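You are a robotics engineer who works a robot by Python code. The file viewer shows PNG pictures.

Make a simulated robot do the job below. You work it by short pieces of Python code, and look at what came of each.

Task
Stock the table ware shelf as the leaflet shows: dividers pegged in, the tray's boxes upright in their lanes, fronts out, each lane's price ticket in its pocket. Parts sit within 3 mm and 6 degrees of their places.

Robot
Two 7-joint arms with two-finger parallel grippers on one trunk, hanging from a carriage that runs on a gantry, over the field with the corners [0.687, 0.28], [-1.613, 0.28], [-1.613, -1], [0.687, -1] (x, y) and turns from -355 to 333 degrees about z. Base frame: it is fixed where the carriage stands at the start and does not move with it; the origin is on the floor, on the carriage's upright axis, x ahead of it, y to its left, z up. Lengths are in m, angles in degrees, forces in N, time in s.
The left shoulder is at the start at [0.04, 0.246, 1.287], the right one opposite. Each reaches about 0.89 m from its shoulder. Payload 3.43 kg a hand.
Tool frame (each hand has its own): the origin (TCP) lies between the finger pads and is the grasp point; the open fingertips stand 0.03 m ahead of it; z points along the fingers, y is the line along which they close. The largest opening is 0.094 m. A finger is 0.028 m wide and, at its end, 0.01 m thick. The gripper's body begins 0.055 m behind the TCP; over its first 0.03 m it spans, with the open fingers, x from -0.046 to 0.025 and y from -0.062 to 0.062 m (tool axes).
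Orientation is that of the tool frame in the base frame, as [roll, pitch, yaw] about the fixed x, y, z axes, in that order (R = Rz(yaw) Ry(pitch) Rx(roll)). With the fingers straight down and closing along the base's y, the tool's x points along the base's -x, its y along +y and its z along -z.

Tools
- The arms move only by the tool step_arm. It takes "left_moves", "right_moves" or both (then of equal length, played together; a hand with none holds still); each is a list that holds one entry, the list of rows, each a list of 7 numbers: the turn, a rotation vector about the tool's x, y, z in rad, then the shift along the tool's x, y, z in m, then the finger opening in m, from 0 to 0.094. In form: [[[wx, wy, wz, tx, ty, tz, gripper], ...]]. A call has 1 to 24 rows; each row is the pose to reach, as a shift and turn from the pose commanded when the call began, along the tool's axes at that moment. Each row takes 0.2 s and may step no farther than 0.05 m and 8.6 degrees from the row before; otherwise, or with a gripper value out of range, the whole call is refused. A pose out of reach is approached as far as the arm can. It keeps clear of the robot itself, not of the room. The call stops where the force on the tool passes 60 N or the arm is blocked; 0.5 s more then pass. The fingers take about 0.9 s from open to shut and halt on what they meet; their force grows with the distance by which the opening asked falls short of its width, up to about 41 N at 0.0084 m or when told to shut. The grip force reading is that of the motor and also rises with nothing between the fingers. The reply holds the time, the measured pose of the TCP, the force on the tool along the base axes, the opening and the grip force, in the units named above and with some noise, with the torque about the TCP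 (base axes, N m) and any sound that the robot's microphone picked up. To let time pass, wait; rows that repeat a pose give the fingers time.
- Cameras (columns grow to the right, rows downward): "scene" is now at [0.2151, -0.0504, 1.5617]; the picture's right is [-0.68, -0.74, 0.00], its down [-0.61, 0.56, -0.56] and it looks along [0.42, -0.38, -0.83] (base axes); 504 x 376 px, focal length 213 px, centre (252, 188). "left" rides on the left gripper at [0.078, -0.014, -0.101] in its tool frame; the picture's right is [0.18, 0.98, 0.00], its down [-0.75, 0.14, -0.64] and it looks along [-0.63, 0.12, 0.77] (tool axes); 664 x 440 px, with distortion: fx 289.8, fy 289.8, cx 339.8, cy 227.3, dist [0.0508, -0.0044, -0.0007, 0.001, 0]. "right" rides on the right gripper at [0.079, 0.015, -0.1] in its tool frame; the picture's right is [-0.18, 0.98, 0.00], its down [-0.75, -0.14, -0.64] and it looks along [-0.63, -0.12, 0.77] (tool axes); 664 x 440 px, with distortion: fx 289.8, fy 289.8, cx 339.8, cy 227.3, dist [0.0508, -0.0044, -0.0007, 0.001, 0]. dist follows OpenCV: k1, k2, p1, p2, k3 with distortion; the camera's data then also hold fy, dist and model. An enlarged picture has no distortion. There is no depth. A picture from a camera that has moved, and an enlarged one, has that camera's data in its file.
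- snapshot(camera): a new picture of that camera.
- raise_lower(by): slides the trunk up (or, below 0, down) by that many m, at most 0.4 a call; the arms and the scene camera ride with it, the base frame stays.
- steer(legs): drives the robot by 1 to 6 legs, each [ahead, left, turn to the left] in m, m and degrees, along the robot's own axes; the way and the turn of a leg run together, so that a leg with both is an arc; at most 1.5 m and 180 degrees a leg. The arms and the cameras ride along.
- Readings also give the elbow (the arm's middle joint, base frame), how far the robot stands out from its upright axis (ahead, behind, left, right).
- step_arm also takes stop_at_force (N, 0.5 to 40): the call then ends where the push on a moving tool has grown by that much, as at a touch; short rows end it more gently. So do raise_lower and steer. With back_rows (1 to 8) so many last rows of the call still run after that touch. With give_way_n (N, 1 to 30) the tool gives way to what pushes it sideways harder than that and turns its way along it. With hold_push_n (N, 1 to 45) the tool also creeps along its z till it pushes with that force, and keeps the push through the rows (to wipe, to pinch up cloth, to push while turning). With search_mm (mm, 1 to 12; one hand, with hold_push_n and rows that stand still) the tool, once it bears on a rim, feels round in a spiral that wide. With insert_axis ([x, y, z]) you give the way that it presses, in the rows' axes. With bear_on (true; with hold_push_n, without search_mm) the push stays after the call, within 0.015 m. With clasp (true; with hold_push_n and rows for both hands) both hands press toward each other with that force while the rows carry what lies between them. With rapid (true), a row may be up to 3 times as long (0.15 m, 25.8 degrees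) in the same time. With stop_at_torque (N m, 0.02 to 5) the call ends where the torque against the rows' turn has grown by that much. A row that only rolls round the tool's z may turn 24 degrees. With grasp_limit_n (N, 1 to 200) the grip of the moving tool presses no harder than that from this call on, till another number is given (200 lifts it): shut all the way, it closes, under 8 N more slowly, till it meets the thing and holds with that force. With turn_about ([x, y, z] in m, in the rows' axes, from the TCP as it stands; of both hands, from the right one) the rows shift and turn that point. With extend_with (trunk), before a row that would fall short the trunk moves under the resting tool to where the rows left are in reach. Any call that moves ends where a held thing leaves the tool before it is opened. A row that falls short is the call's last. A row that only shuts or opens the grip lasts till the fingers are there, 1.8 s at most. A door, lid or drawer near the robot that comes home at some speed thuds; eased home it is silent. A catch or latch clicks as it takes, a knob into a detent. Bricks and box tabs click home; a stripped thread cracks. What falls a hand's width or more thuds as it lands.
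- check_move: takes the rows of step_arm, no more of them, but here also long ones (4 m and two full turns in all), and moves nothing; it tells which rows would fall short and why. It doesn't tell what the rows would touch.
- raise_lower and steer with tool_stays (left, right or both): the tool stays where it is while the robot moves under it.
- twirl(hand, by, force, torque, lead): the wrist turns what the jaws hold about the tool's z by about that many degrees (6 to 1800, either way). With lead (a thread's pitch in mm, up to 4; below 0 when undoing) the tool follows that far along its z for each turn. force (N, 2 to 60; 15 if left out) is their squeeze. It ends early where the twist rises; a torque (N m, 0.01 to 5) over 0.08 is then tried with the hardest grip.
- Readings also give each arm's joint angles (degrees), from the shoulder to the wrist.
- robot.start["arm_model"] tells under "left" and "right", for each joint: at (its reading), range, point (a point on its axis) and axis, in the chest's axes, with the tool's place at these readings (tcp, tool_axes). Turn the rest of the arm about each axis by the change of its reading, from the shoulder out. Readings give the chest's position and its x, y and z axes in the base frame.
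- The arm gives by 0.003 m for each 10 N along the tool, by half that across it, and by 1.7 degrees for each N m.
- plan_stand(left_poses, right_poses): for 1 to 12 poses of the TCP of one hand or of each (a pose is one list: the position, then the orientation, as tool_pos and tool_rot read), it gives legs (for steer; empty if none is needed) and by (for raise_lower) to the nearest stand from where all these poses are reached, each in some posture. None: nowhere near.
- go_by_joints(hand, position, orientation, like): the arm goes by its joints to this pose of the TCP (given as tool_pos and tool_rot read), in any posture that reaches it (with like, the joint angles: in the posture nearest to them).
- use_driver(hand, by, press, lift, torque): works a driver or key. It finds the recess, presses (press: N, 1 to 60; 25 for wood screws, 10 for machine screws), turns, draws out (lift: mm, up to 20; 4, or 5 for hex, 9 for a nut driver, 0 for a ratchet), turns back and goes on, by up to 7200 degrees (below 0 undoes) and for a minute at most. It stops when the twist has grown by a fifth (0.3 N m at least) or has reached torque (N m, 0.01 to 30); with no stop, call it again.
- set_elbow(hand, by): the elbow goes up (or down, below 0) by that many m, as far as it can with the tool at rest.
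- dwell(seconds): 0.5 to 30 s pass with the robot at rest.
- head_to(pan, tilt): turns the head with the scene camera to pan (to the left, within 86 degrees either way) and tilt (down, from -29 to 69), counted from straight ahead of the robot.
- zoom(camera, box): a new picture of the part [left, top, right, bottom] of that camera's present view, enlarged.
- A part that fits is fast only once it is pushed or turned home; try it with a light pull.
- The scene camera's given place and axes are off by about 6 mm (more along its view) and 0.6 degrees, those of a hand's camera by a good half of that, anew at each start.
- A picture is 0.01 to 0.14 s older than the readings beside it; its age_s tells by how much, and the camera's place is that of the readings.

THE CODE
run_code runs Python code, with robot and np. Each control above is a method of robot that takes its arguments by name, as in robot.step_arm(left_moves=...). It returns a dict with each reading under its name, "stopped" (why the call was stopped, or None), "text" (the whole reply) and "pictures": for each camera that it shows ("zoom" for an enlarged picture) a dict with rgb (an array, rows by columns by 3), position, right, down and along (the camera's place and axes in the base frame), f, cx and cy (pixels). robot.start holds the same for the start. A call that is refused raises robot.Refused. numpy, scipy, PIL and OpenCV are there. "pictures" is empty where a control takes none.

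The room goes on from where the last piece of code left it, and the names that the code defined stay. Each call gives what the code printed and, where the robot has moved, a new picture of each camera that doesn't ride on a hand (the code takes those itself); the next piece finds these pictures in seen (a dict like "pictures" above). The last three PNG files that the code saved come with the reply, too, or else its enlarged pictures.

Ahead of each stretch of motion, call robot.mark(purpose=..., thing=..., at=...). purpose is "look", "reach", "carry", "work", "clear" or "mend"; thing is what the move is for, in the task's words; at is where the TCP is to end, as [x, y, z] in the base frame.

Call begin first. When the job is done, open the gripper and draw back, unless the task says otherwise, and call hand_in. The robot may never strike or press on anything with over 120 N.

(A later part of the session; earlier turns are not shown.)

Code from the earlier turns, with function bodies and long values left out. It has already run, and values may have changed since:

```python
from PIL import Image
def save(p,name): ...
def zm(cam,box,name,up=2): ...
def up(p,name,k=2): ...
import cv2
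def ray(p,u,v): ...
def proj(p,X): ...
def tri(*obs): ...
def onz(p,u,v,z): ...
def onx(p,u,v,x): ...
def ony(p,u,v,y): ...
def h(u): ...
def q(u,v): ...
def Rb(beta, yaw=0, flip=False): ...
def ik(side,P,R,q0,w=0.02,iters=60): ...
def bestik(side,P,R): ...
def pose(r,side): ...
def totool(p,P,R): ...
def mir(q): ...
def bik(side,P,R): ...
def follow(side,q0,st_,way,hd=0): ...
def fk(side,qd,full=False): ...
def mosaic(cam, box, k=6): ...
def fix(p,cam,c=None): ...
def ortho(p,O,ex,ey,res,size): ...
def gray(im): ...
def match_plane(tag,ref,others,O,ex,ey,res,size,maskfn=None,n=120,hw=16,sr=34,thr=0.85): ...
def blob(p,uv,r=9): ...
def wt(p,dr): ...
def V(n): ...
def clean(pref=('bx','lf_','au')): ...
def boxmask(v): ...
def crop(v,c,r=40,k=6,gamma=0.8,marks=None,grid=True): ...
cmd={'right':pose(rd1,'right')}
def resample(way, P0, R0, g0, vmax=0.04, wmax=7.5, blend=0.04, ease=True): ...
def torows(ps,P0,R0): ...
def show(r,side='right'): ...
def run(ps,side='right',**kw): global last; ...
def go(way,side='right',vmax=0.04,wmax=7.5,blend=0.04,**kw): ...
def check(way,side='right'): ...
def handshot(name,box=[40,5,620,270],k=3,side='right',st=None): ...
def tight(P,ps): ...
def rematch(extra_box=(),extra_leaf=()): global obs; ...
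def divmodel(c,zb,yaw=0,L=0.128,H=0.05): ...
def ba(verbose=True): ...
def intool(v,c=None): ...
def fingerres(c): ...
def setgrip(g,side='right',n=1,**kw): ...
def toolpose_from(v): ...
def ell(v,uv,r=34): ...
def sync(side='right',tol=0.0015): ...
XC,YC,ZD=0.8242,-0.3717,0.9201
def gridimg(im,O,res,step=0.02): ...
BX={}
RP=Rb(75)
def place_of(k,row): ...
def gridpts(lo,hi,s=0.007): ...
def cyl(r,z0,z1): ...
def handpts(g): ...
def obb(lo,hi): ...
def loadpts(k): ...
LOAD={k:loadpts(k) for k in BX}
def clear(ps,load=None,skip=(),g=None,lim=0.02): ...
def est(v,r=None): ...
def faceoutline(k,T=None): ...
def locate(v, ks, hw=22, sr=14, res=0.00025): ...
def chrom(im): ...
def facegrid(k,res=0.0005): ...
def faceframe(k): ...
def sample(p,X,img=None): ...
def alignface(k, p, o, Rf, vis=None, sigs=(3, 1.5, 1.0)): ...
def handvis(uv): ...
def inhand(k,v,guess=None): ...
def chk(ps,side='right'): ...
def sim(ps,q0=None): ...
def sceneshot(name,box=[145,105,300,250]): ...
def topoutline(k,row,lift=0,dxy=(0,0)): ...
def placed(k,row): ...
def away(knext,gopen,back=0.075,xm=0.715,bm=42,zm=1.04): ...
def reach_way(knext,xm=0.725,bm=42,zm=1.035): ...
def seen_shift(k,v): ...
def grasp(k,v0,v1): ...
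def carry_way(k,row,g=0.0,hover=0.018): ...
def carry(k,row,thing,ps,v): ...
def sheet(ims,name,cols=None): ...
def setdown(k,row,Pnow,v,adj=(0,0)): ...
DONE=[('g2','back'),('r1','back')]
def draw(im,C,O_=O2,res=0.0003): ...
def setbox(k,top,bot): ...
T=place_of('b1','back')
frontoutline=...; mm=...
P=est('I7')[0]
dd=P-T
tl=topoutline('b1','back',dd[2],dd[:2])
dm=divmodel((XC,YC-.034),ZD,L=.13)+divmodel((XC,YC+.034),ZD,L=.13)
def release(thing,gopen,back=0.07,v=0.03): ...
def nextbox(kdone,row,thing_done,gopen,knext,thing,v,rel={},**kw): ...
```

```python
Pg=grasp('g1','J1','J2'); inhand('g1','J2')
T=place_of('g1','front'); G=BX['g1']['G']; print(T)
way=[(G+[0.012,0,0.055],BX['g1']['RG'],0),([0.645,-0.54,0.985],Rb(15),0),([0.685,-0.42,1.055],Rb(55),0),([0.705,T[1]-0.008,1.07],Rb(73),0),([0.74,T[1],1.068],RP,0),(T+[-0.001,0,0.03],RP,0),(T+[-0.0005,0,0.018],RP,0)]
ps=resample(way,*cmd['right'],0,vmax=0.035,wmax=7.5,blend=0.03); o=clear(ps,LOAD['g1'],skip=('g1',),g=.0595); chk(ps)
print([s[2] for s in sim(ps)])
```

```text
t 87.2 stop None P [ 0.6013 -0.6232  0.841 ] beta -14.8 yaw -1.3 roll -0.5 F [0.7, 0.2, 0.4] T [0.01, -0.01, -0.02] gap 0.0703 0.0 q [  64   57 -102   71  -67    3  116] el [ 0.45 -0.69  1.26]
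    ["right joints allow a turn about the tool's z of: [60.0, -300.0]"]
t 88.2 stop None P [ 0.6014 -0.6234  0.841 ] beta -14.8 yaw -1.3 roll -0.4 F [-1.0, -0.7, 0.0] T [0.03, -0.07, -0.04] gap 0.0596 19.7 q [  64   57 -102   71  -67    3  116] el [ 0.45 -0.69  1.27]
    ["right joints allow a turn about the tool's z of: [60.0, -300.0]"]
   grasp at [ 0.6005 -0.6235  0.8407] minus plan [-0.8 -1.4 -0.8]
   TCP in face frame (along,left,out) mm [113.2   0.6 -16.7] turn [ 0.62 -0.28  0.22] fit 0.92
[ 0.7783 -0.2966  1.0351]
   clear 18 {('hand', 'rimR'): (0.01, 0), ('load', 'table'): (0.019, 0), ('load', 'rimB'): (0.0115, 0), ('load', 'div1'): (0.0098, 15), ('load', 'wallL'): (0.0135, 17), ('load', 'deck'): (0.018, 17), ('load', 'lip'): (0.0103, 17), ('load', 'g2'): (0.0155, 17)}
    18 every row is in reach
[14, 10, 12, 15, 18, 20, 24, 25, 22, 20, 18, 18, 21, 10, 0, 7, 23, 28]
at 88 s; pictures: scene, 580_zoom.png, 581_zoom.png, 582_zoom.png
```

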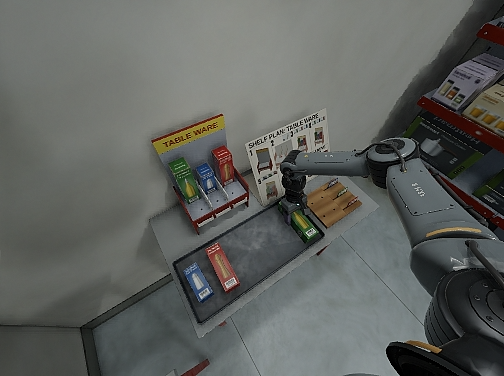

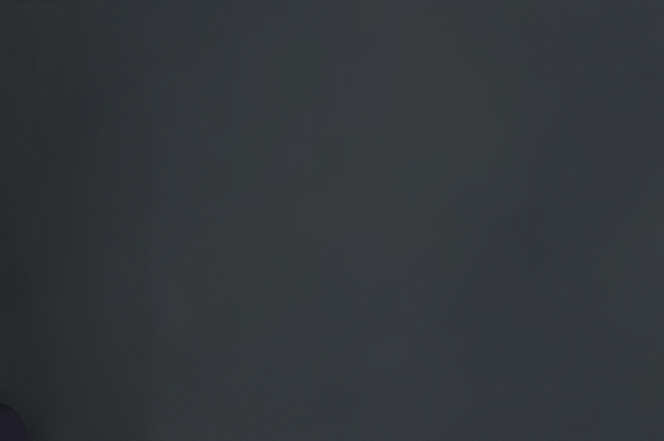

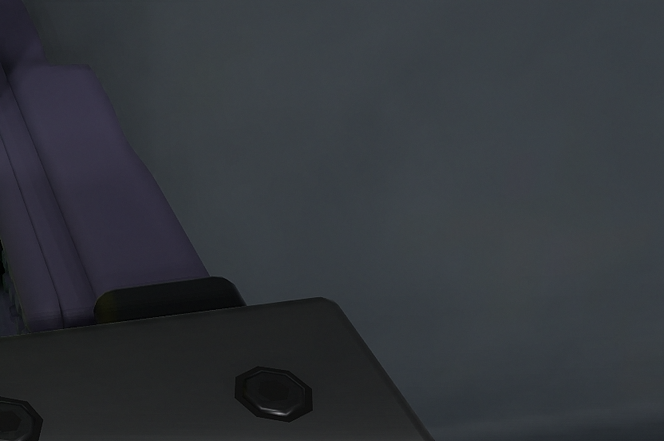

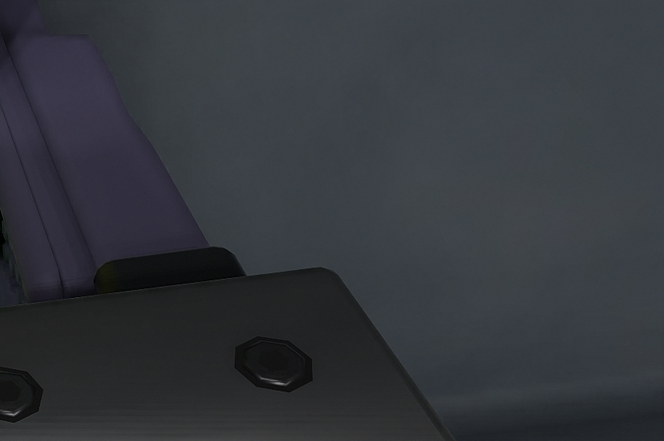

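```python
Ph=carry('g1','front','green box for the front row',ps,'J3')
```

```text
t 92.3 stop None P [ 0.777  -0.2971  1.0523] beta 74.9 yaw -0.2 roll -0.3 F [-0.1, -0.5, -1.3] T [0.01, 0.03, -0.01] gap 0.0596 19.9 q [  85   32 -134  101   30  -76  102] el [ 0.54 -0.56  1.32]
    ["right joints allow a turn about the tool's z of: [180.0, -360.0]"]
   hover minus place [-1.4 -0.2 17. ] cmd [-0.5  0.  18. ]
   scene SJ3 84 [-0.4  0.1  0.2 -0.3  0.5  0.1] res px 0.03
at 92 s; pictures: scene, a.png
```

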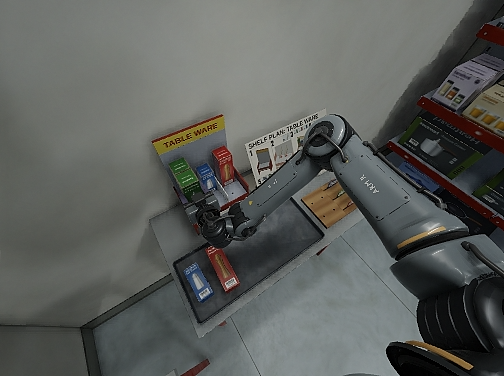

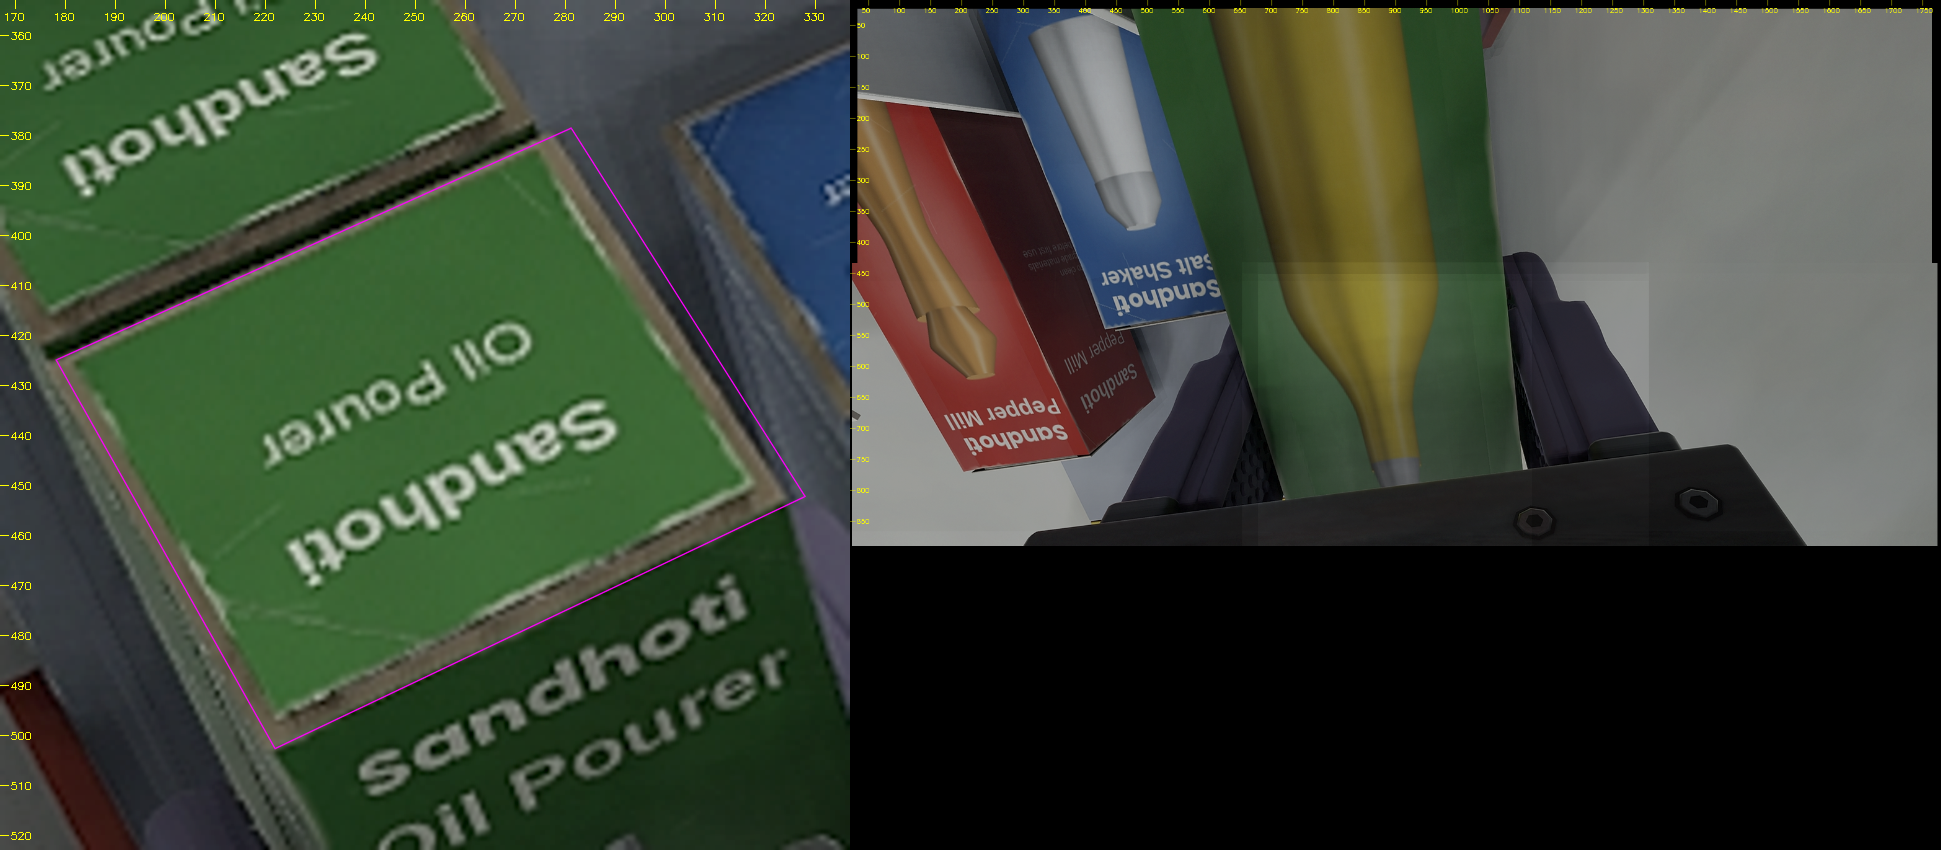

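```python
setdown('g1','front',Ph,'J4',adj=(-0.0006,-0.0009))
```

```text
t 94.0 stop stopped in row 5 (right hand): the force on the tool changed by as much as was asked; the commanded pose now lies on the row's line, as far along as the tool got P [ 0.7784 -0.2984  1.0348] beta 75.0 yaw -0.1 roll -0.1 F [0.3, -1.0, -0.1] T [0.04, -0.05, 0.0] gap 0.0596 19.5 q [  84   30 -135   99   32  -76  102] el [ 0.54 -0.56  1.32]
    ["right joints allow a turn about the tool's z of: [180.0, -360.0]", "stopped in row 5 (right hand): the force on the tool changed by as much as was asked; the commanded pose now lies on the row's line, as far along as the tool got"]
   down minus place [-0.2 -0.9  0.2]
   scene SJ4 90 [ 0.   0.1  0.3 -0.2  0.3  0. ] res px 0.03
at 94 s; pictures: scene, a.png
```

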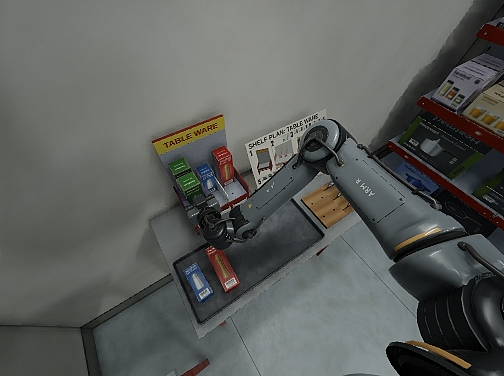

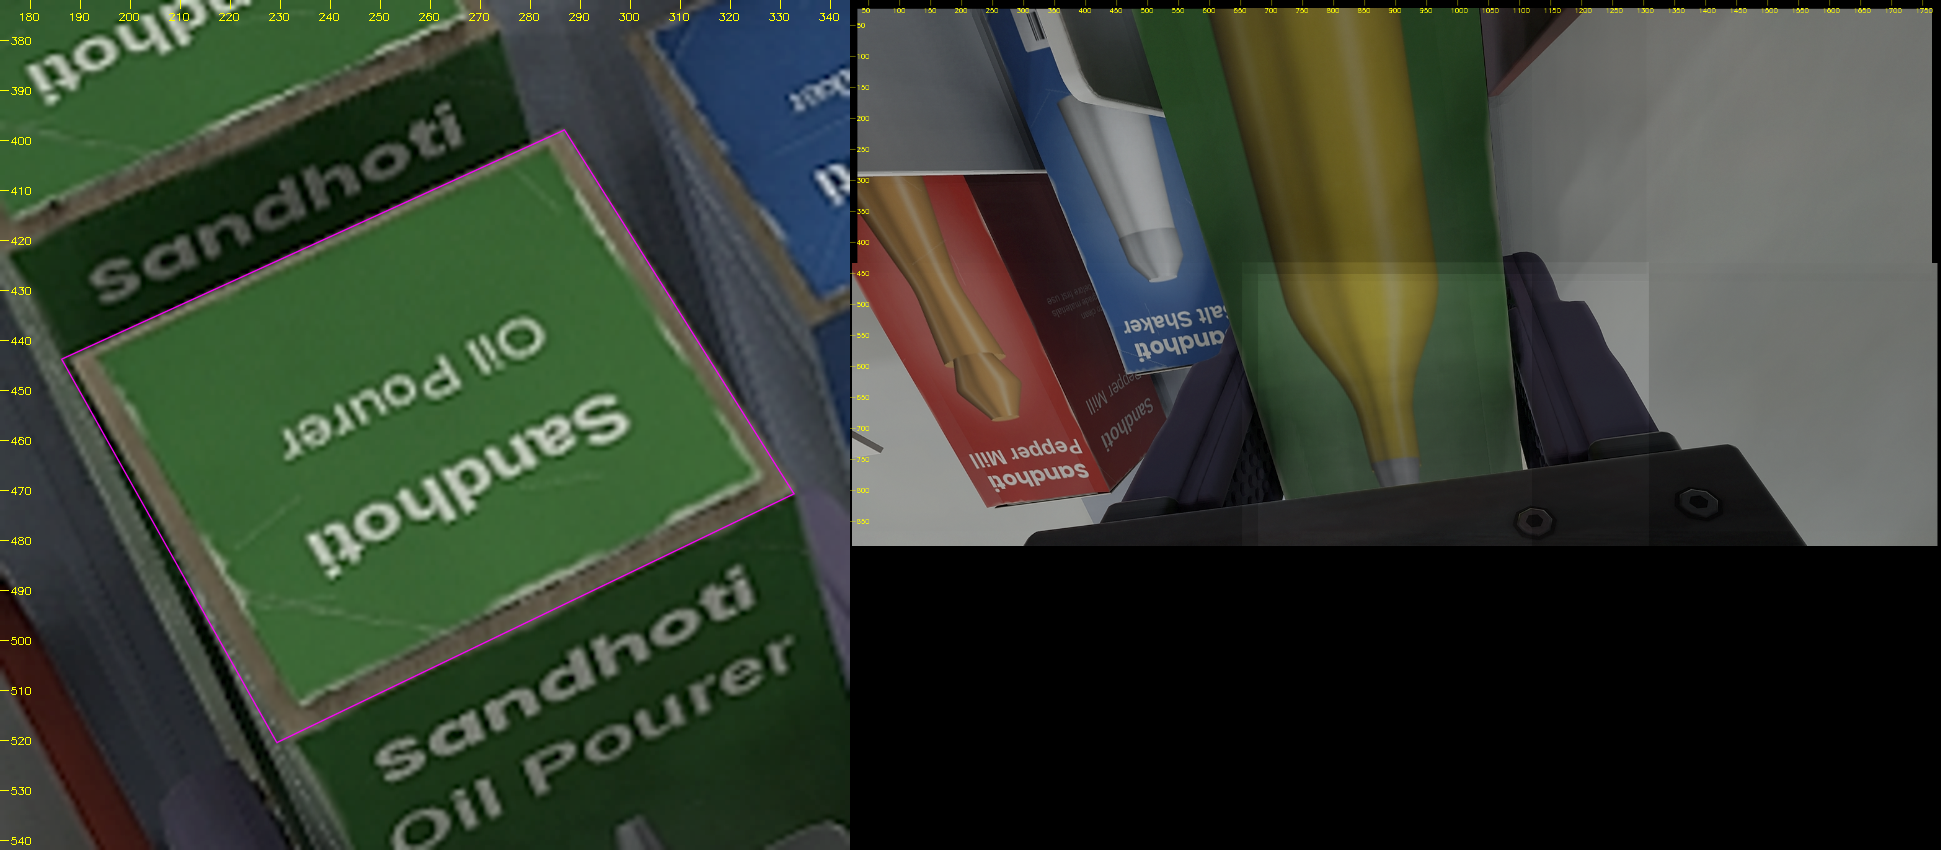

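```python
placed('g1','front')
P,R=cmd['right']; b=BX['b2']; G=b['G']
E=np.array([P[0]-0.062,P[1],P[2]+0.012])
for xm,bm,zm,ym in ((0.71,40,1.03,-0.24),(0.70,35,1.0,-0.22),(0.73,30,1.0,-0.19)):
    way=[(E,RP,.068),([xm,ym,zm],Rb(bm),.066),([0.67,G[1],0.96],Rb(4,b['psi']),.066),(G+[0.016,0,0.066],b['RG'],.066),(G,b['RG'],.066)]
    ps=resample(way,P,R,.068,vmax=0.035,wmax=7.5,blend=0.03); clear(ps,skip=('b2',)); chk(ps)
    s=sim(ps); print([x[2] for x in s],s[-1])
```

```text
clear 17 {('hand', 'g1'): (0.0051, 0), ('hand', 'rimL'): (0.0067, 16), ('hand', 'table'): (0.0049, 16)}
    17 right hand would fall short: row 15, 16, 17 (row 15: the arm would meet the robot's body; short by 0.009 m and 1.0 degrees; another posture of the arm reaches the last pose; with extend_with the robot looks for a place from which the rows are in reach)
[8, 0, 12, 33, 33, 33, 29, 25, 21, 17, 14, 11, 8, 6, 7, 9, 10] ([20, -13, -15, 64, -2, -101, 28], np.float64(0.0), 10)
   clear 17 {('hand', 'g1'): (0.0051, 0), ('hand', 'rimL'): (0.0067, 16), ('hand', 'table'): (0.0049, 16)}
    17 every row is in reach
[8, 0, 11, 34, 35, 34, 31, 27, 23, 19, 15, 11, 8, 6, 7, 9, 10] ([20, -13, -14, 64, -3, -101, 29], np.float64(0.0), 10)
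   clear 17 {('hand', 'g1'): (0.0042, 5), ('hand', 'wallL'): (0.0111, 7), ('hand', 'rimL'): (0.0067, 16), ('hand', 'table'): (0.0049, 16)}
    17 every row is in reach
[8, 0, 13, 35, 37, 35, 32, 29, 24, 20, 15, 11, 8, 6, 7, 9, 9] ([20, -14, -13, 64, -7, -101, 32], np.float64(0.0), 9)
at 94 s; pictures: scene
```

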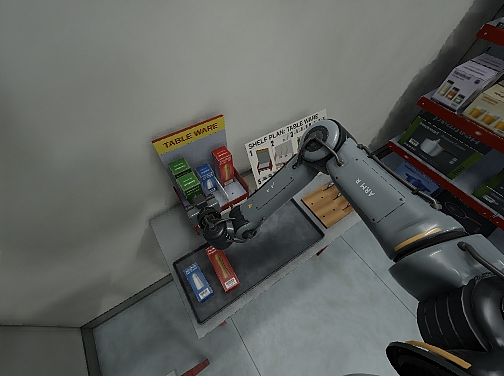

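```python
DONE.append(('g1','front'))
release('green box in the front row',0.068,back=0.062)
P,R=cmd['right']; good=[]
for xm,bm,zm,ym in ((0.70,35,1.0,-0.22),(0.70,40,0.99,-0.24),(0.71,30,1.0,-0.21),(0.69,45,1.0,-0.25),(0.71,40,1.03,-0.24)):
    way=[([xm,ym,zm],Rb(bm),.066),([0.665,G[1],0.955],Rb(4,b['psi']),.066),(G+[0.016,0,0.062],b['RG'],.066)]
    ps=resample(way,P,R,.068,vmax=0.035,wmax=7.5,blend=0.03); o=clear(ps)
    tail=[(G+[0.008,0,0.03],b['RG'],.066),(G,b['RG'],.066),(G+[0.008,0,0.03],b['RG'],.066),(G+[0.016,-.005,0.06],b['RG'],.066)]
    if chk(ps+tail) and all(x[0]>0.01 for x in o.values()): good.append(ps)
print(len(good))
```

```text
t 95.6 stop None P [ 0.7156 -0.2975  1.0471] beta 75.0 yaw 0.1 roll -0.0 F [-0.5, 0.1, -0.7] T [-0.01, 0.01, 0.0] gap 0.0673 0.0 q [  94   24 -148  111   29  -87  116] el [ 0.55 -0.53  1.36]
    ["right joints allow a turn about the tool's z of: [50.0, -360.0]"]
   clear 13 {('hand', 'g1'): (0.013, 0), ('hand', 'b2'): (0.0165, 12)}
    17 every row is in reach
   clear 13 {('hand', 'g1'): (0.0132, 0), ('hand', 'b2'): (0.0165, 12)}
    17 every row is in reach
   clear 13 {('hand', 'g1'): (0.0118, 0), ('hand', 'wallL'): (0.0194, 5), ('hand', 'b2'): (0.0165, 12)}
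    17 right hand would fall short: row 13, 14, 15, 16 (row 13: the arm would meet the robot's body; short by 0.007 m and 2.0 degrees; another posture of the arm reaches the last pose; with extend_with the robot looks for a place from which the rows are in reach)
   clear 13 {('hand', 'g1'): (0.0149, 0), ('hand', 'b2'): (0.0165, 12)}
    17 every row is in reach
   clear 13 {('hand', 'g1'): (0.012, 0), ('hand', 'b2'): (0.0165, 12)}
    17 every row is in reach
4
at 96 s; pictures: scene
```

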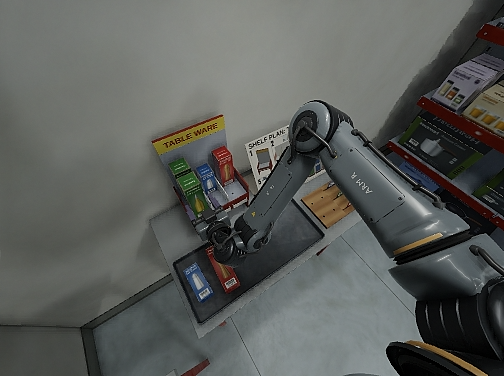

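```python
ps=good[2]
robot.mark(purpose='reach',thing='blue box for the front row',at=list(map(float,G)))
run(ps); handshot('K1',[40,0,640,300],3); print('   pre minus plan',((est('K1')[0]-ps[-1][0])*1000).round(1))
d=seen_shift('b2','K1')
sceneshot('SK1')
sheet([crop('SK1',(390,500),(300,290),2,marks=[topoutline(k,r_) for k,r_ in DONE]),crop('K1',(900,450),(380,440),1,marks=[faceoutline('b2')])],'a.png')
```

```text
t 100.0 stop None P [ 0.6263 -0.1763  0.9029] beta -15.1 yaw 3.3 roll -0.2 F [0.6, 0.3, 0.6] T [0.01, 0.0, -0.02] gap 0.0664 0.0 q [  73    2 -102   51  -78    7  147] el [ 0.54 -0.39  1.26]
    ["right joints allow a turn about the tool's z of: [30.0, -350.0]"]
   pre minus plan [ 0.7 -1.5  0.3]
   face seen minus model mm [-0.4 -0.8  0.4] [-0.05  0.27 -0.05] 0.95
   scene SK1 78 [ 0.2  0.3  0.1 -0.5  0.3  0.1] res px 0.03
at 100 s; pictures: scene, a.png
```

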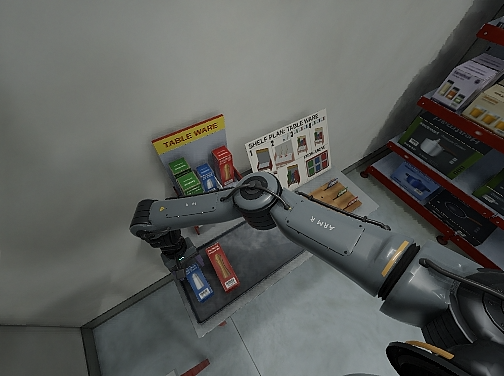

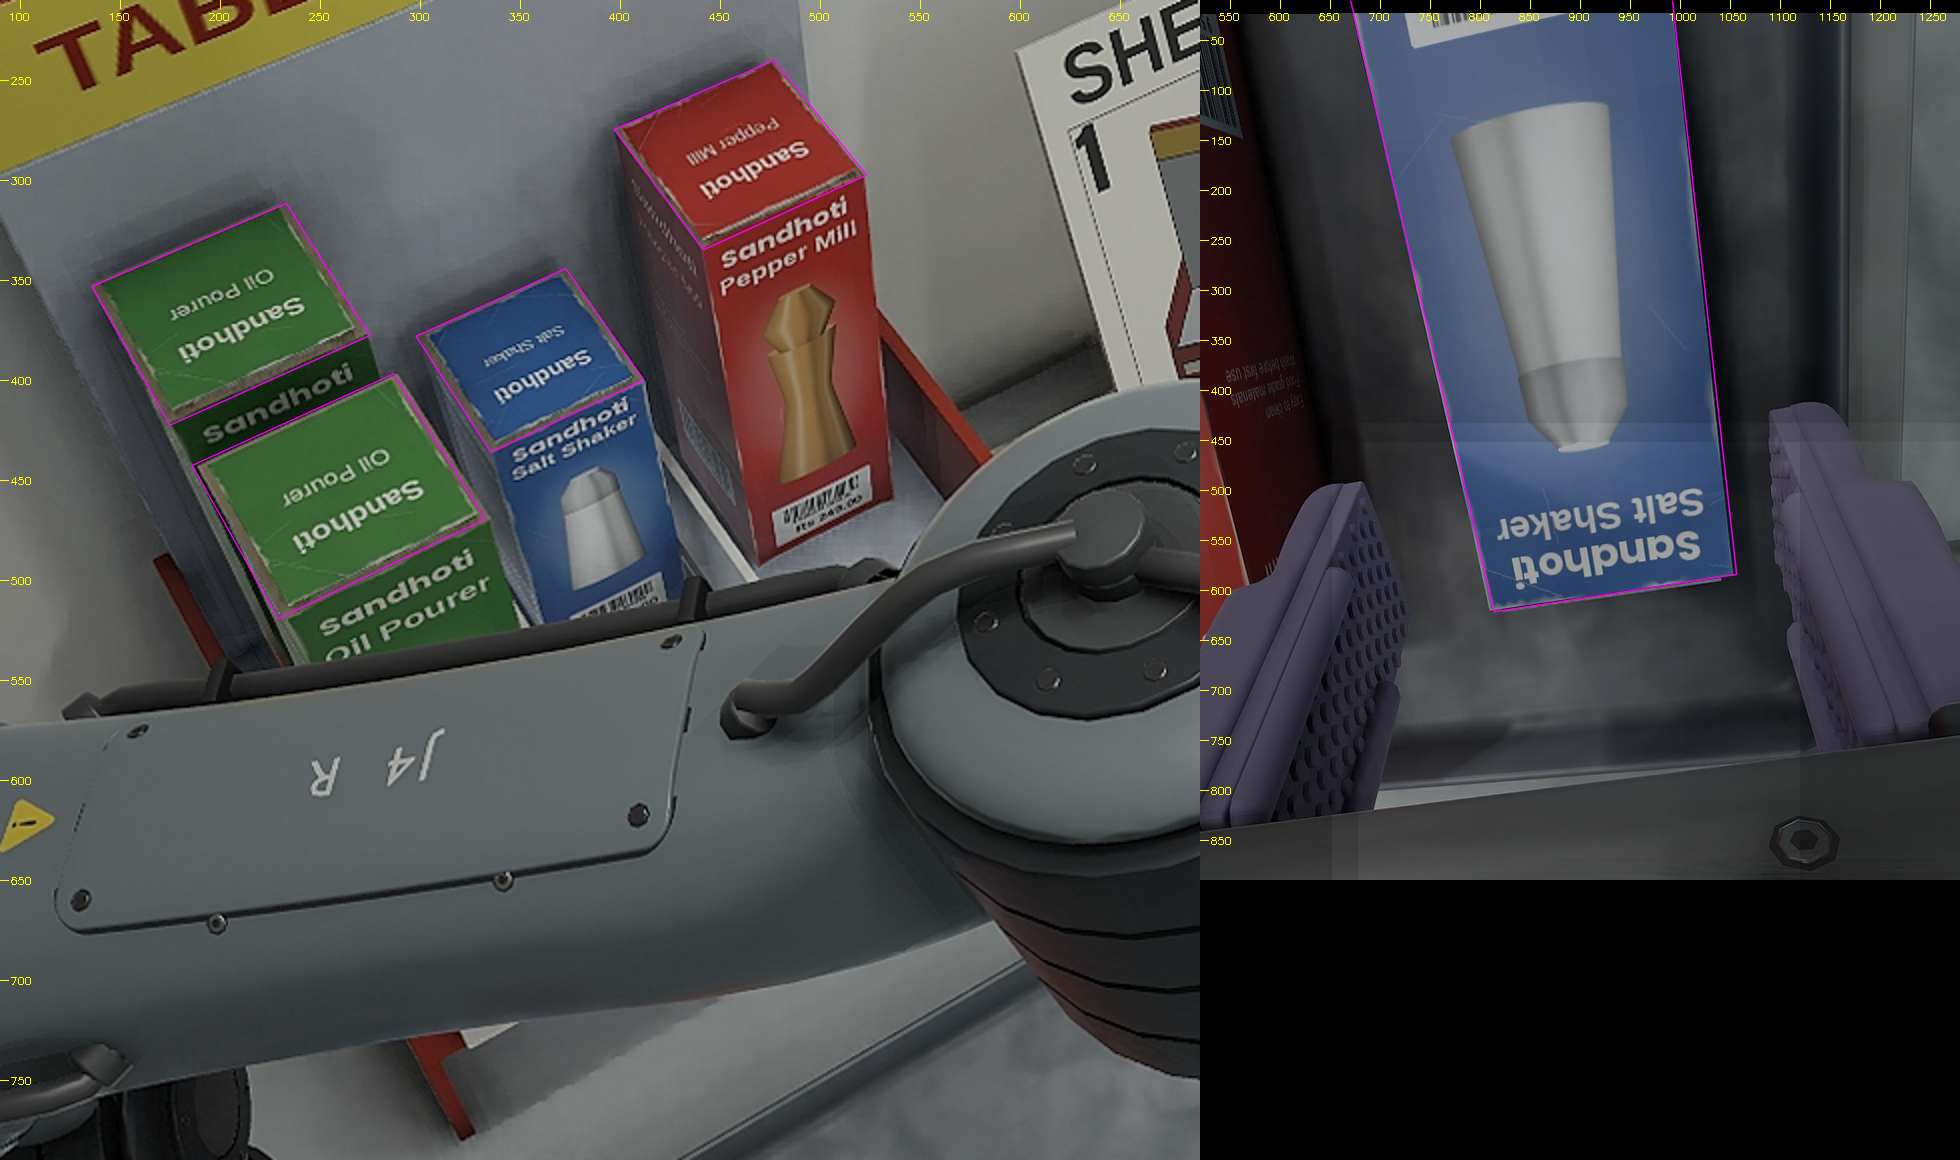

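```python
Pg=grasp('b2','K1','K2'); inhand('b2','K2')
T=place_of('b2','front'); G=BX['b2']['G']; print(T); good=[]
for w1,w2 in (((0.65,-0.27,0.965,8),(0.68,-0.36,1.02,45)),((0.65,-0.29,0.95,0),(0.68,-0.372,1.02,40)),((0.66,-0.25,0.97,20),(0.69,-0.35,1.03,55))):
    way=[(G+[0.012,-0.003,0.06],BX['b2']['RG'],0),(w1[:3],Rb(w1[3],2),0),(w2[:3],Rb(w2[3]),0),([0.708,T[1],1.04],Rb(73),0),([0.735,T[1],1.04],RP,0),(T+[-0.001,0,0.03],RP,0),(T+[-0.0005,0,0.018],RP,0)]
    ps=resample(way,*cmd['right'],0,vmax=0.035,wmax=7.5,blend=0.03); o=clear(ps,LOAD['b2'],skip=('b2',),g=.0535)
    if chk(ps): good.append(ps)
Image.fromarray(crop('K2',(900,450),(500,440),1)).save('a.png')
```

```text
t 101.3 stop None P [ 0.6106 -0.1746  0.841 ] beta -15.2 yaw 3.3 roll -0.3 F [0.4, 0.1, -0.3] T [0.0, 0.05, 0.01] gap 0.0645 0.1 q [  68   -2 -108   43  -72    9  145] el [ 0.52 -0.37  1.23]
    ["right joints allow a turn about the tool's z of: [40.0, -350.0]"]
t 102.3 stop None P [ 0.6107 -0.1746  0.8412] beta -15.2 yaw 3.3 roll -0.2 F [-0.1, 0.6, 0.4] T [0.0, -0.01, 0.02] gap 0.0536 19.0 q [  68   -2 -108   43  -72    9  145] el [ 0.52 -0.37  1.23]
    ["right joints allow a turn about the tool's z of: [40.0, -350.0]"]
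   grasp at [ 0.6097 -0.1748  0.8412] minus plan [1.  0.5 0.2]
   TCP in face frame (along,left,out) mm [ 88.3  -0.1 -13.8] turn [ 1.58 -0.64  0.6 ] fit 0.86
[ 0.7768 -0.3717  1.0081]
   clear 17 {('hand', 'rimL'): (0.0142, 0), ('load', 'table'): (0.0195, 0), ('load', 'r2'): (0.0168, 2), ('hand', 'g1'): (0.0054, 16), ('load', 'div1'): (0.007, 14), ('load', 'div2'): (0.007, 16), ('load', 'deck'): (0.018, 16), ('load', 'lip'): (0.0114, 16), ('load', 'b1'): (0.0195, 16)}
    17 right hand would fall short: row 14, 15, 16, 17 (row 14: joint 3, 7 at its end (1 is at the shoulder); short by 0.006 m and 4.0 degrees; another posture of the arm reaches the last pose; with extend_with the robot looks for a place from which the rows are in reach)
   clear 19 {('hand', 'rimL'): (0.0142, 0), ('load', 'table'): (0.0183, 0), ('load', 'r2'): (0.0155, 2), ('load', 'div1'): (0.007, 16), ('load', 'div2'): (0.007, 18), ('hand', 'g1'): (0.0054, 18), ('load', 'deck'): (0.018, 18), ('load', 'lip'): (0.0114, 18), ('load', 'b1'): (0.0195, 18)}
    19 right hand would fall short: row 16 (row 16: joint 3 at its end (1 is at the shoulder); short by 0.008 m and 7.0 degrees; another posture of the arm reaches the last pose; with extend_with the robot looks for a place from which the rows are in reach)
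   clear 17 {('hand', 'rimL'): (0.0142, 0), ('load', 'table'): (0.019, 0), ('load', 'r2'): (0.0141, 3), ('load', 'div1'): (0.007, 14), ('hand', 'g1'): (0.0054, 16), ('load', 'div2'): (0.007, 16), ('load', 'deck'): (0.018, 16), ('load', 'lip'): (0.0114, 16), ('load', 'b1'): (0.0195, 16)}
    17 right hand would fall short: row 14, 15, 16, 17 (row 14: joint 3, 7 at its end (1 is at the shoulder); short by 0.005 m and 2.0 degrees; another posture of the arm reaches the last pose; with extend_with the robot looks for a place from which the rows are in reach)
at 102 s; pictures: scene, a.png
```

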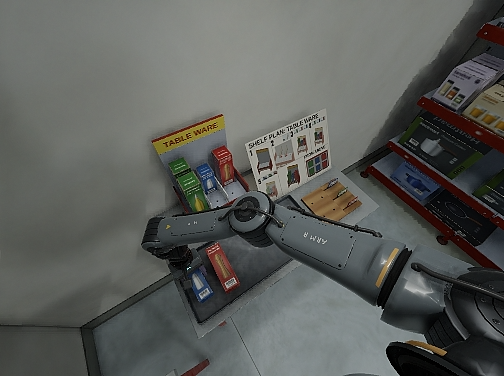

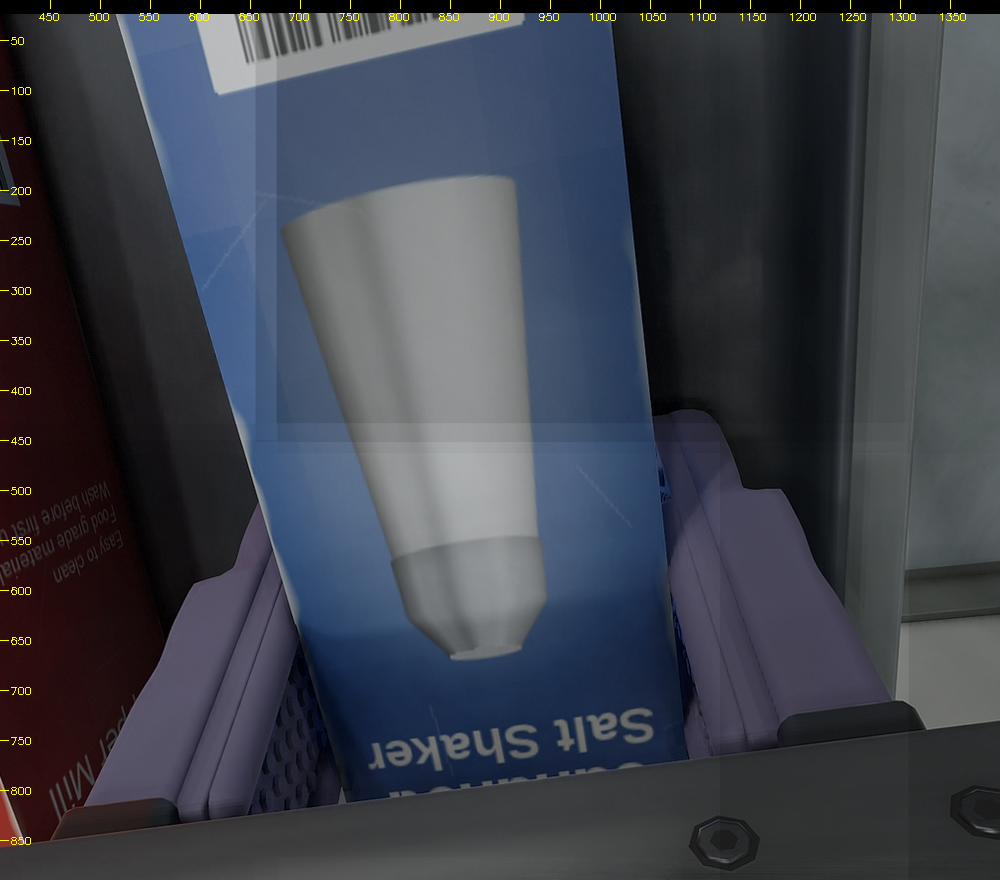

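```python
def q_ok(ps):
    t=robot.check_move(right_moves=[torows(ps[:24],*cmd['right'])])['text']; return 'every row is in reach' in t,t
good=[]
for w1,w2,w3 in (((0.65,-0.30,0.95,0),(0.675,-0.40,1.02,40),(0.715,-0.382,1.04,68)),
                 ((0.645,-0.33,0.94,-5),(0.67,-0.43,1.01,40),(0.712,-0.39,1.04,70)),
                 ((0.655,-0.29,0.95,0),(0.70,-0.372,1.03,40),(0.73,-0.372,1.045,62)),
                 ((0.65,-0.29,0.93,0),(0.67,-0.38,0.985,45),(0.705,-0.375,1.035,70)),
                 ((0.65,-0.31,0.95,0),(0.69,-0.41,1.02,45),(0.72,-0.38,1.04,68))):
    way=[(G+[0.012,-0.003,0.064],BX['b2']['RG'],0),(w1[:3],Rb(w1[3],2),0),(w2[:3],Rb(w2[3]),0),(w3[:3],Rb(w3[3]),0),([0.74,T[1],1.04],RP,0),(T+[-0.001,0,0.03],RP,0),(T+[-0.0005,0,0.018],RP,0)]
    ps=resample(way,*cmd['right'],0,vmax=0.033,wmax=7.2,blend=0.025); o=clear(ps,LOAD['b2'],skip=('b2',),g=.0535,lim=0.012)
    ok,t=q_ok(ps); print('     ',t[:130])
    if ok: good.append((way,ps))
```

```text
clear 19 {('load', 'div1'): (0.007, 18), ('load', 'div2'): (0.0051, 16), ('hand', 'g1'): (0.0053, 17), ('load', 'lip'): (0.0114, 18)}
      every row is in reach
   clear 21 {('load', 'div1'): (0.007, 20), ('load', 'div2'): (0.0041, 18), ('hand', 'g1'): (0.0053, 19), ('load', 'lip'): (0.0114, 20)}
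      every row is in reach
   clear 19 {('hand', 'g1'): (0.0053, 17), ('load', 'div1'): (0.007, 18), ('load', 'div2'): (0.0068, 15), ('load', 'lip'): (0.0114, 18)}
      every row is in reach
   clear 19 {('load', 'r2'): (0.0092, 3), ('hand', 'g1'): (0.0053, 17), ('load', 'div1'): (0.007, 18), ('load', 'div2'): (0.0065, 16), ('load', 'lip'): (0.0114, 18)}
      every row is in reach
   clear 19 {('load', 'div1'): (0.007, 18), ('load', 'div2'): (0.0053, 16), ('hand', 'g1'): (0.0053, 17), ('load', 'lip'): (0.0114, 18)}
      every row is in reach
at 102 s; pictures: scene
```

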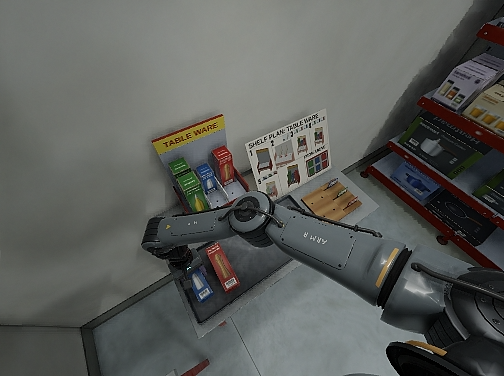

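```python
way=[(G+[0.012,-0.003,0.064],BX['b2']['RG'],0),((0.65,-0.31,0.95),Rb(0,2),0),((0.685,-0.395,1.02),Rb(43),0),((0.716,T[1],1.04),Rb(70),0)]
ps=resample(way,*cmd['right'],0,vmax=0.033,wmax=7.2,blend=0.025); clear(ps,LOAD['b2'],skip=('b2',),g=.0535)
tail=resample([([0.74,T[1],1.04],RP,0),(T+[-0.001,0,0.03],RP,0),(T+[-0.0005,0,0.018],RP,0)],*ps[-1][:2],0,vmax=0.02,wmax=4,blend=0.01)
if chk(ps+tail):
    robot.mark(purpose='carry',thing='blue box for the front row',at=list(map(float,T)))
    run(ps); handshot('K3',[40,0,640,300],3); print(est('K3')[0],toolpose_from('K3')[0])
    mm=[frontoutline('g1','front'),frontoutline('r1','back')]+dm
    sceneshot('SK3'); P,R=est('K3'); Rr=R@BX['b2']['RG'].T; b=BX['b2']
    tl=np.array([b['bot']+b['u']*b['L']+np.cross([0,0,1.],b['u'])*s*b['w']/2-[0,0,t*b['d']] for s,t in((1,0),(1,1),(-1,1),(-1,0),(1,0))]); tl=(tl-b['G'])@Rr.T+P
    sheet([crop('SK3',tl[:4].mean(0),105,4,marks=[tl]),cv2.resize(crop('K3',(900,450),(880,440),1,marks=mm),None,fx=.62,fy=.62)],'a.png')
```

```text
clear 17 {('hand', 'rimL'): (0.0142, 0), ('load', 'table'): (0.0198, 0), ('load', 'r2'): (0.0164, 3), ('hand', 'g1'): (0.0153, 16), ('load', 'div1'): (0.0134, 16), ('load', 'div2'): (0.0134, 16)}
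    22 every row is in reach
t 106.4 stop None P [ 0.7152 -0.3728  1.0402] beta 69.9 yaw -0.3 roll -0.3 F [0.2, -0.4, -1.4] T [0.01, -0.02, -0.01] gap 0.0536 20.0 q [  87   40 -146  114   58  -74   81] el [ 0.52 -0.62  1.33]
    ["right joints allow a turn about the tool's z of: [180.0, -250.0]"]
[ 0.716  -0.3722  1.0398] [ 0.7167 -0.3715  1.0395]
   scene SK3 95 [-0.2  0.4  0.2 -0.3  0.1  0.3] res px 0.04
at 106 s; pictures: scene, a.png
```

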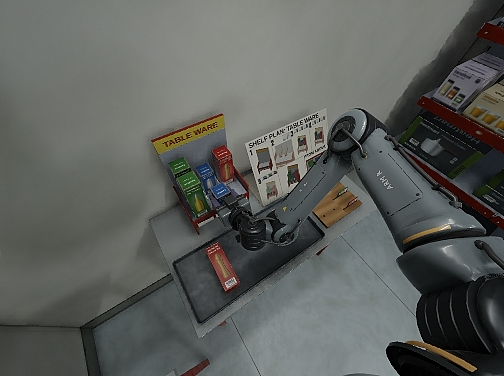

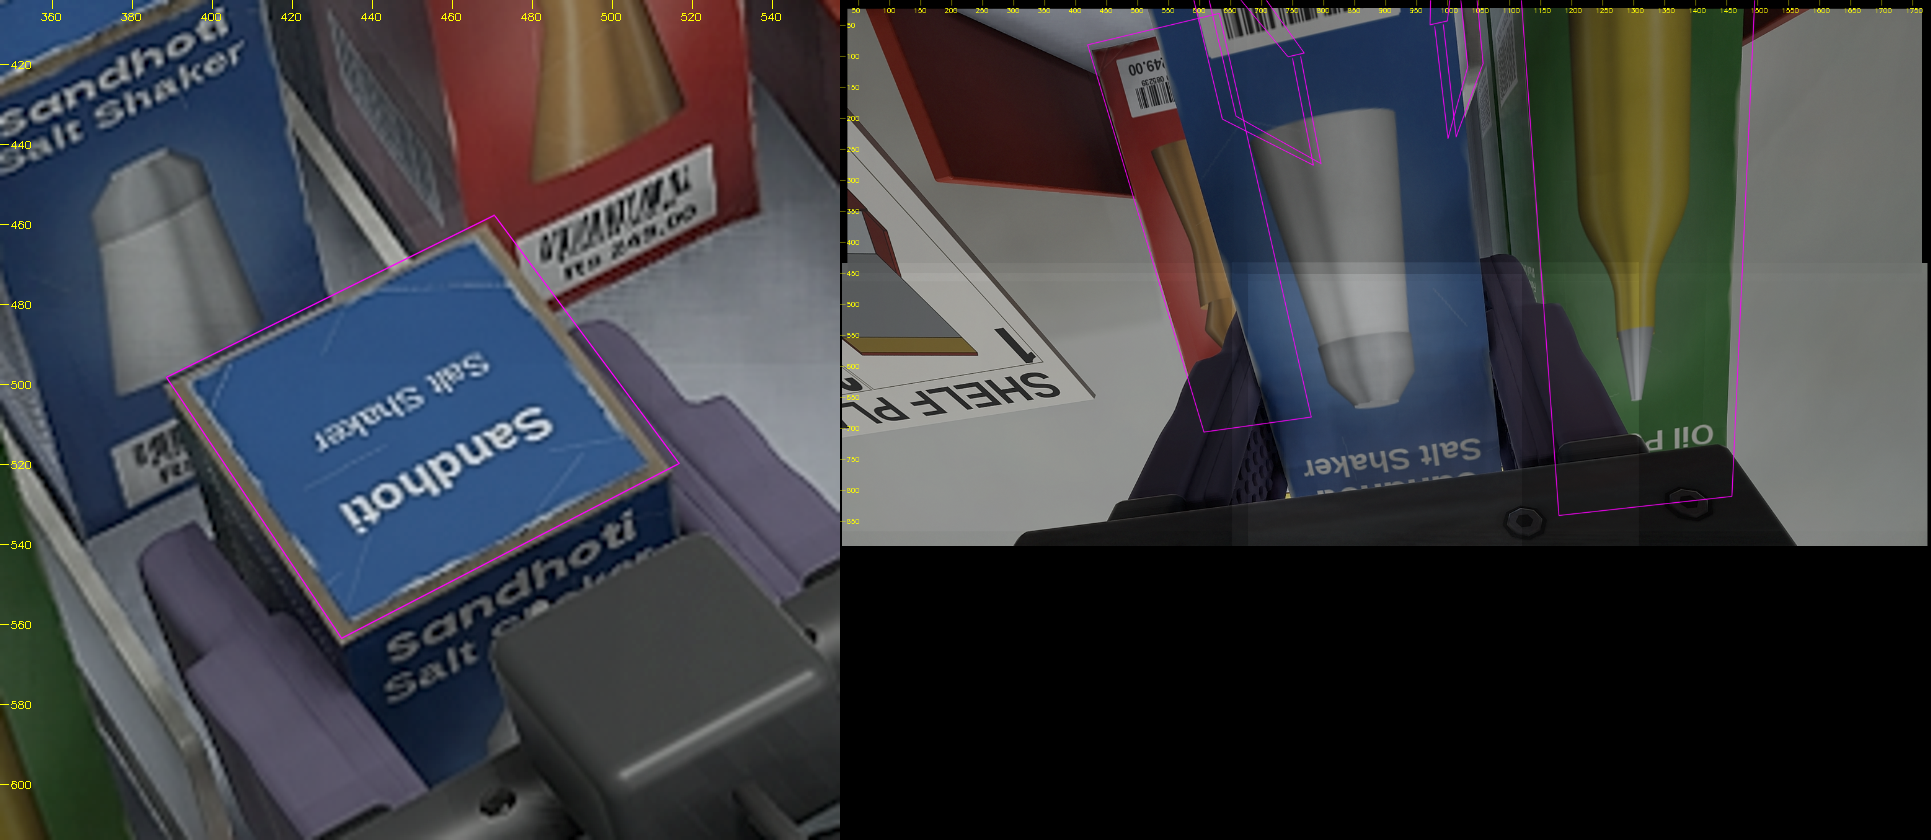

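```python
cmd['right']=(np.array([0.716,-0.3712,1.039]),cmd['right'][1])
ps=resample([([0.738,T[1],1.04],RP,0),(T+[-0.001,0,0.03],RP,0),(T+[-0.001,0,0.018],RP,0)],*cmd['right'],0,vmax=0.015,wmax=3,blend=0.01)
if chk(ps): Ph=carry('b2','front','blue box for the front row',ps,'K4')
```

```text
6 every row is in reach
t 108.1 stop None P [ 0.7776 -0.3725  1.0268] beta 74.7 yaw -0.2 roll -0.3 F [0.6, -1.4, -1.1] T [-0.03, 0.03, 0.01] gap 0.0536 19.1 q [  73   43 -127  100   53  -64   76] el [ 0.5  -0.63  1.28]
    ["right joints allow a turn about the tool's z of: [180.0, -270.0]"]
   hover minus place [-0.4 -0.8 18.7] cmd [-1.  0. 18.]
   scene SK4 101 [-0.3  0.3  0.2 -0.7  0.7  0.1] res px 0.04
at 108 s; pictures: scene, a.png
```

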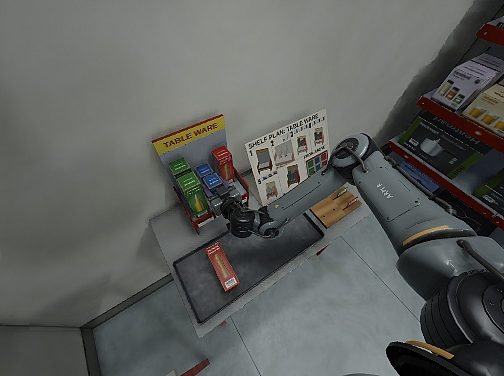

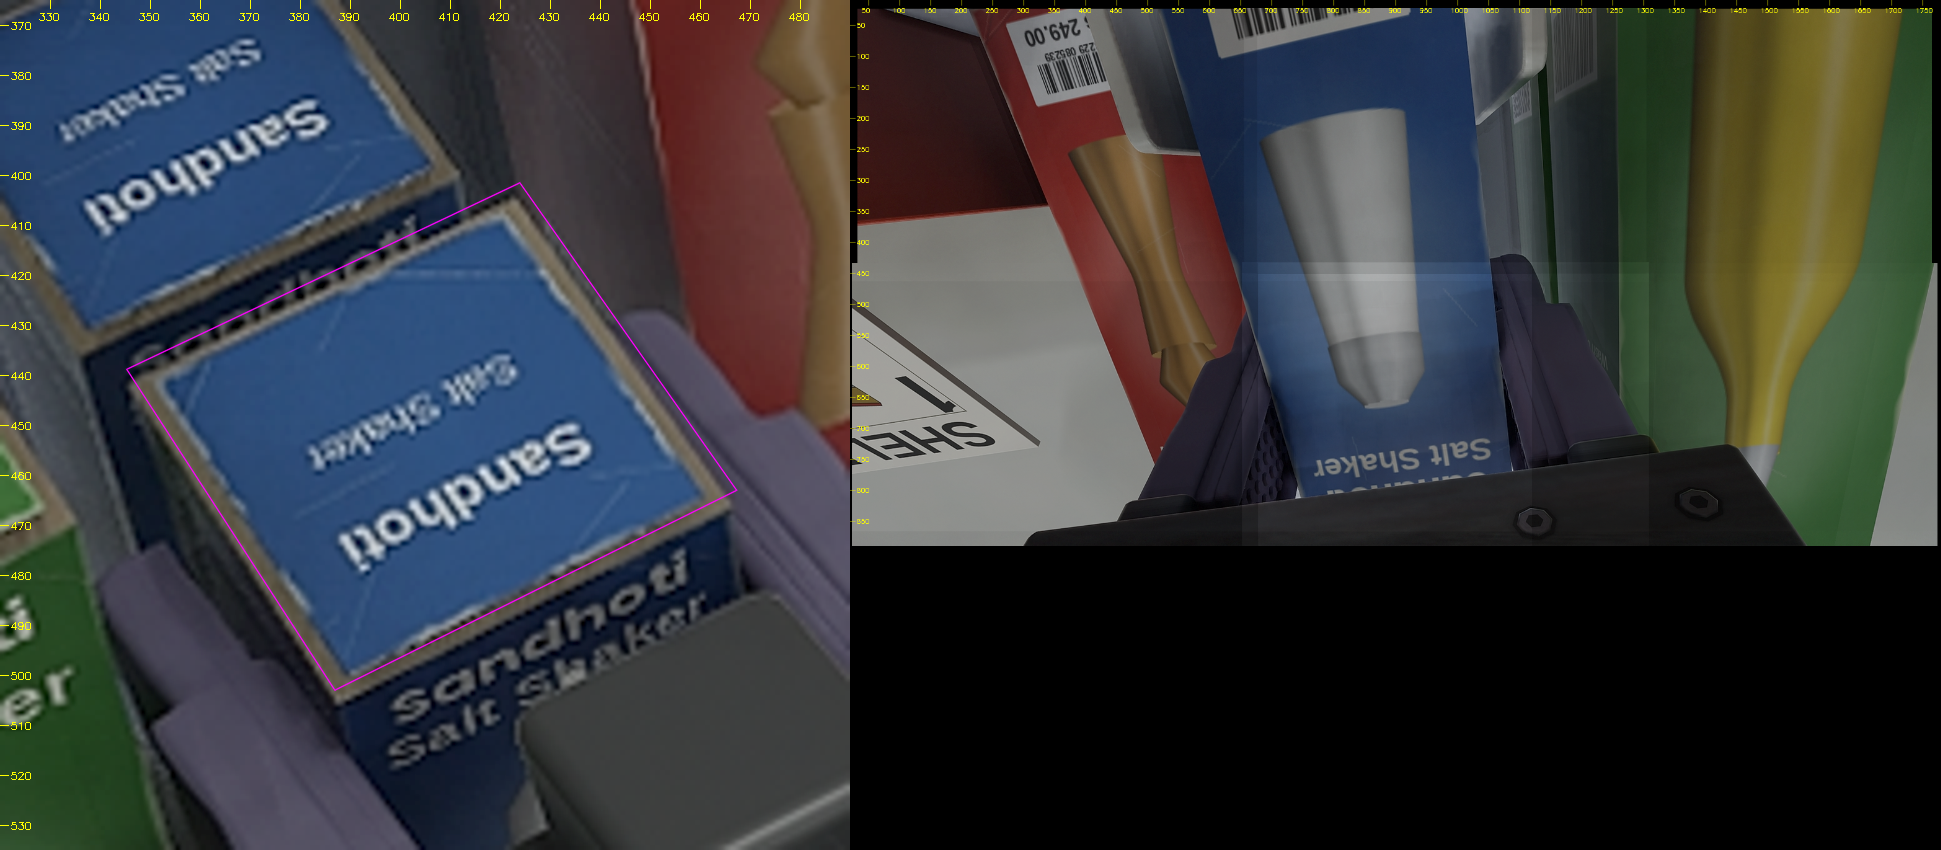

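```python
setdown('b2','front',Ph,'K5',adj=(-0.0003,-0.0009))
```

```text
t 109.8 stop stopped in row 6 (right hand): the force on the tool changed by as much as was asked; the commanded pose now lies on the row's line, as far along as the tool got P [ 0.7765 -0.372   1.0098] beta 74.7 yaw -0.2 roll -0.2 F [0.2, 0.1, 0.4] T [0.03, 0.02, -0.02] gap 0.0536 19.2 q [  68   43 -123   97   54  -61   73] el [ 0.49 -0.63  1.25]
    ["right joints allow a turn about the tool's z of: [180.0, -270.0]", "stopped in row 6 (right hand): the force on the tool changed by as much as was asked; the commanded pose now lies on the row's line, as far along as the tool got"]
   down minus place [-0.3 -0.5  1.4]
   scene SK5 100 [-0.1  0.2  0.2 -0.1  0.5  0.1] res px 0.04
at 110 s; pictures: scene, a.png
```

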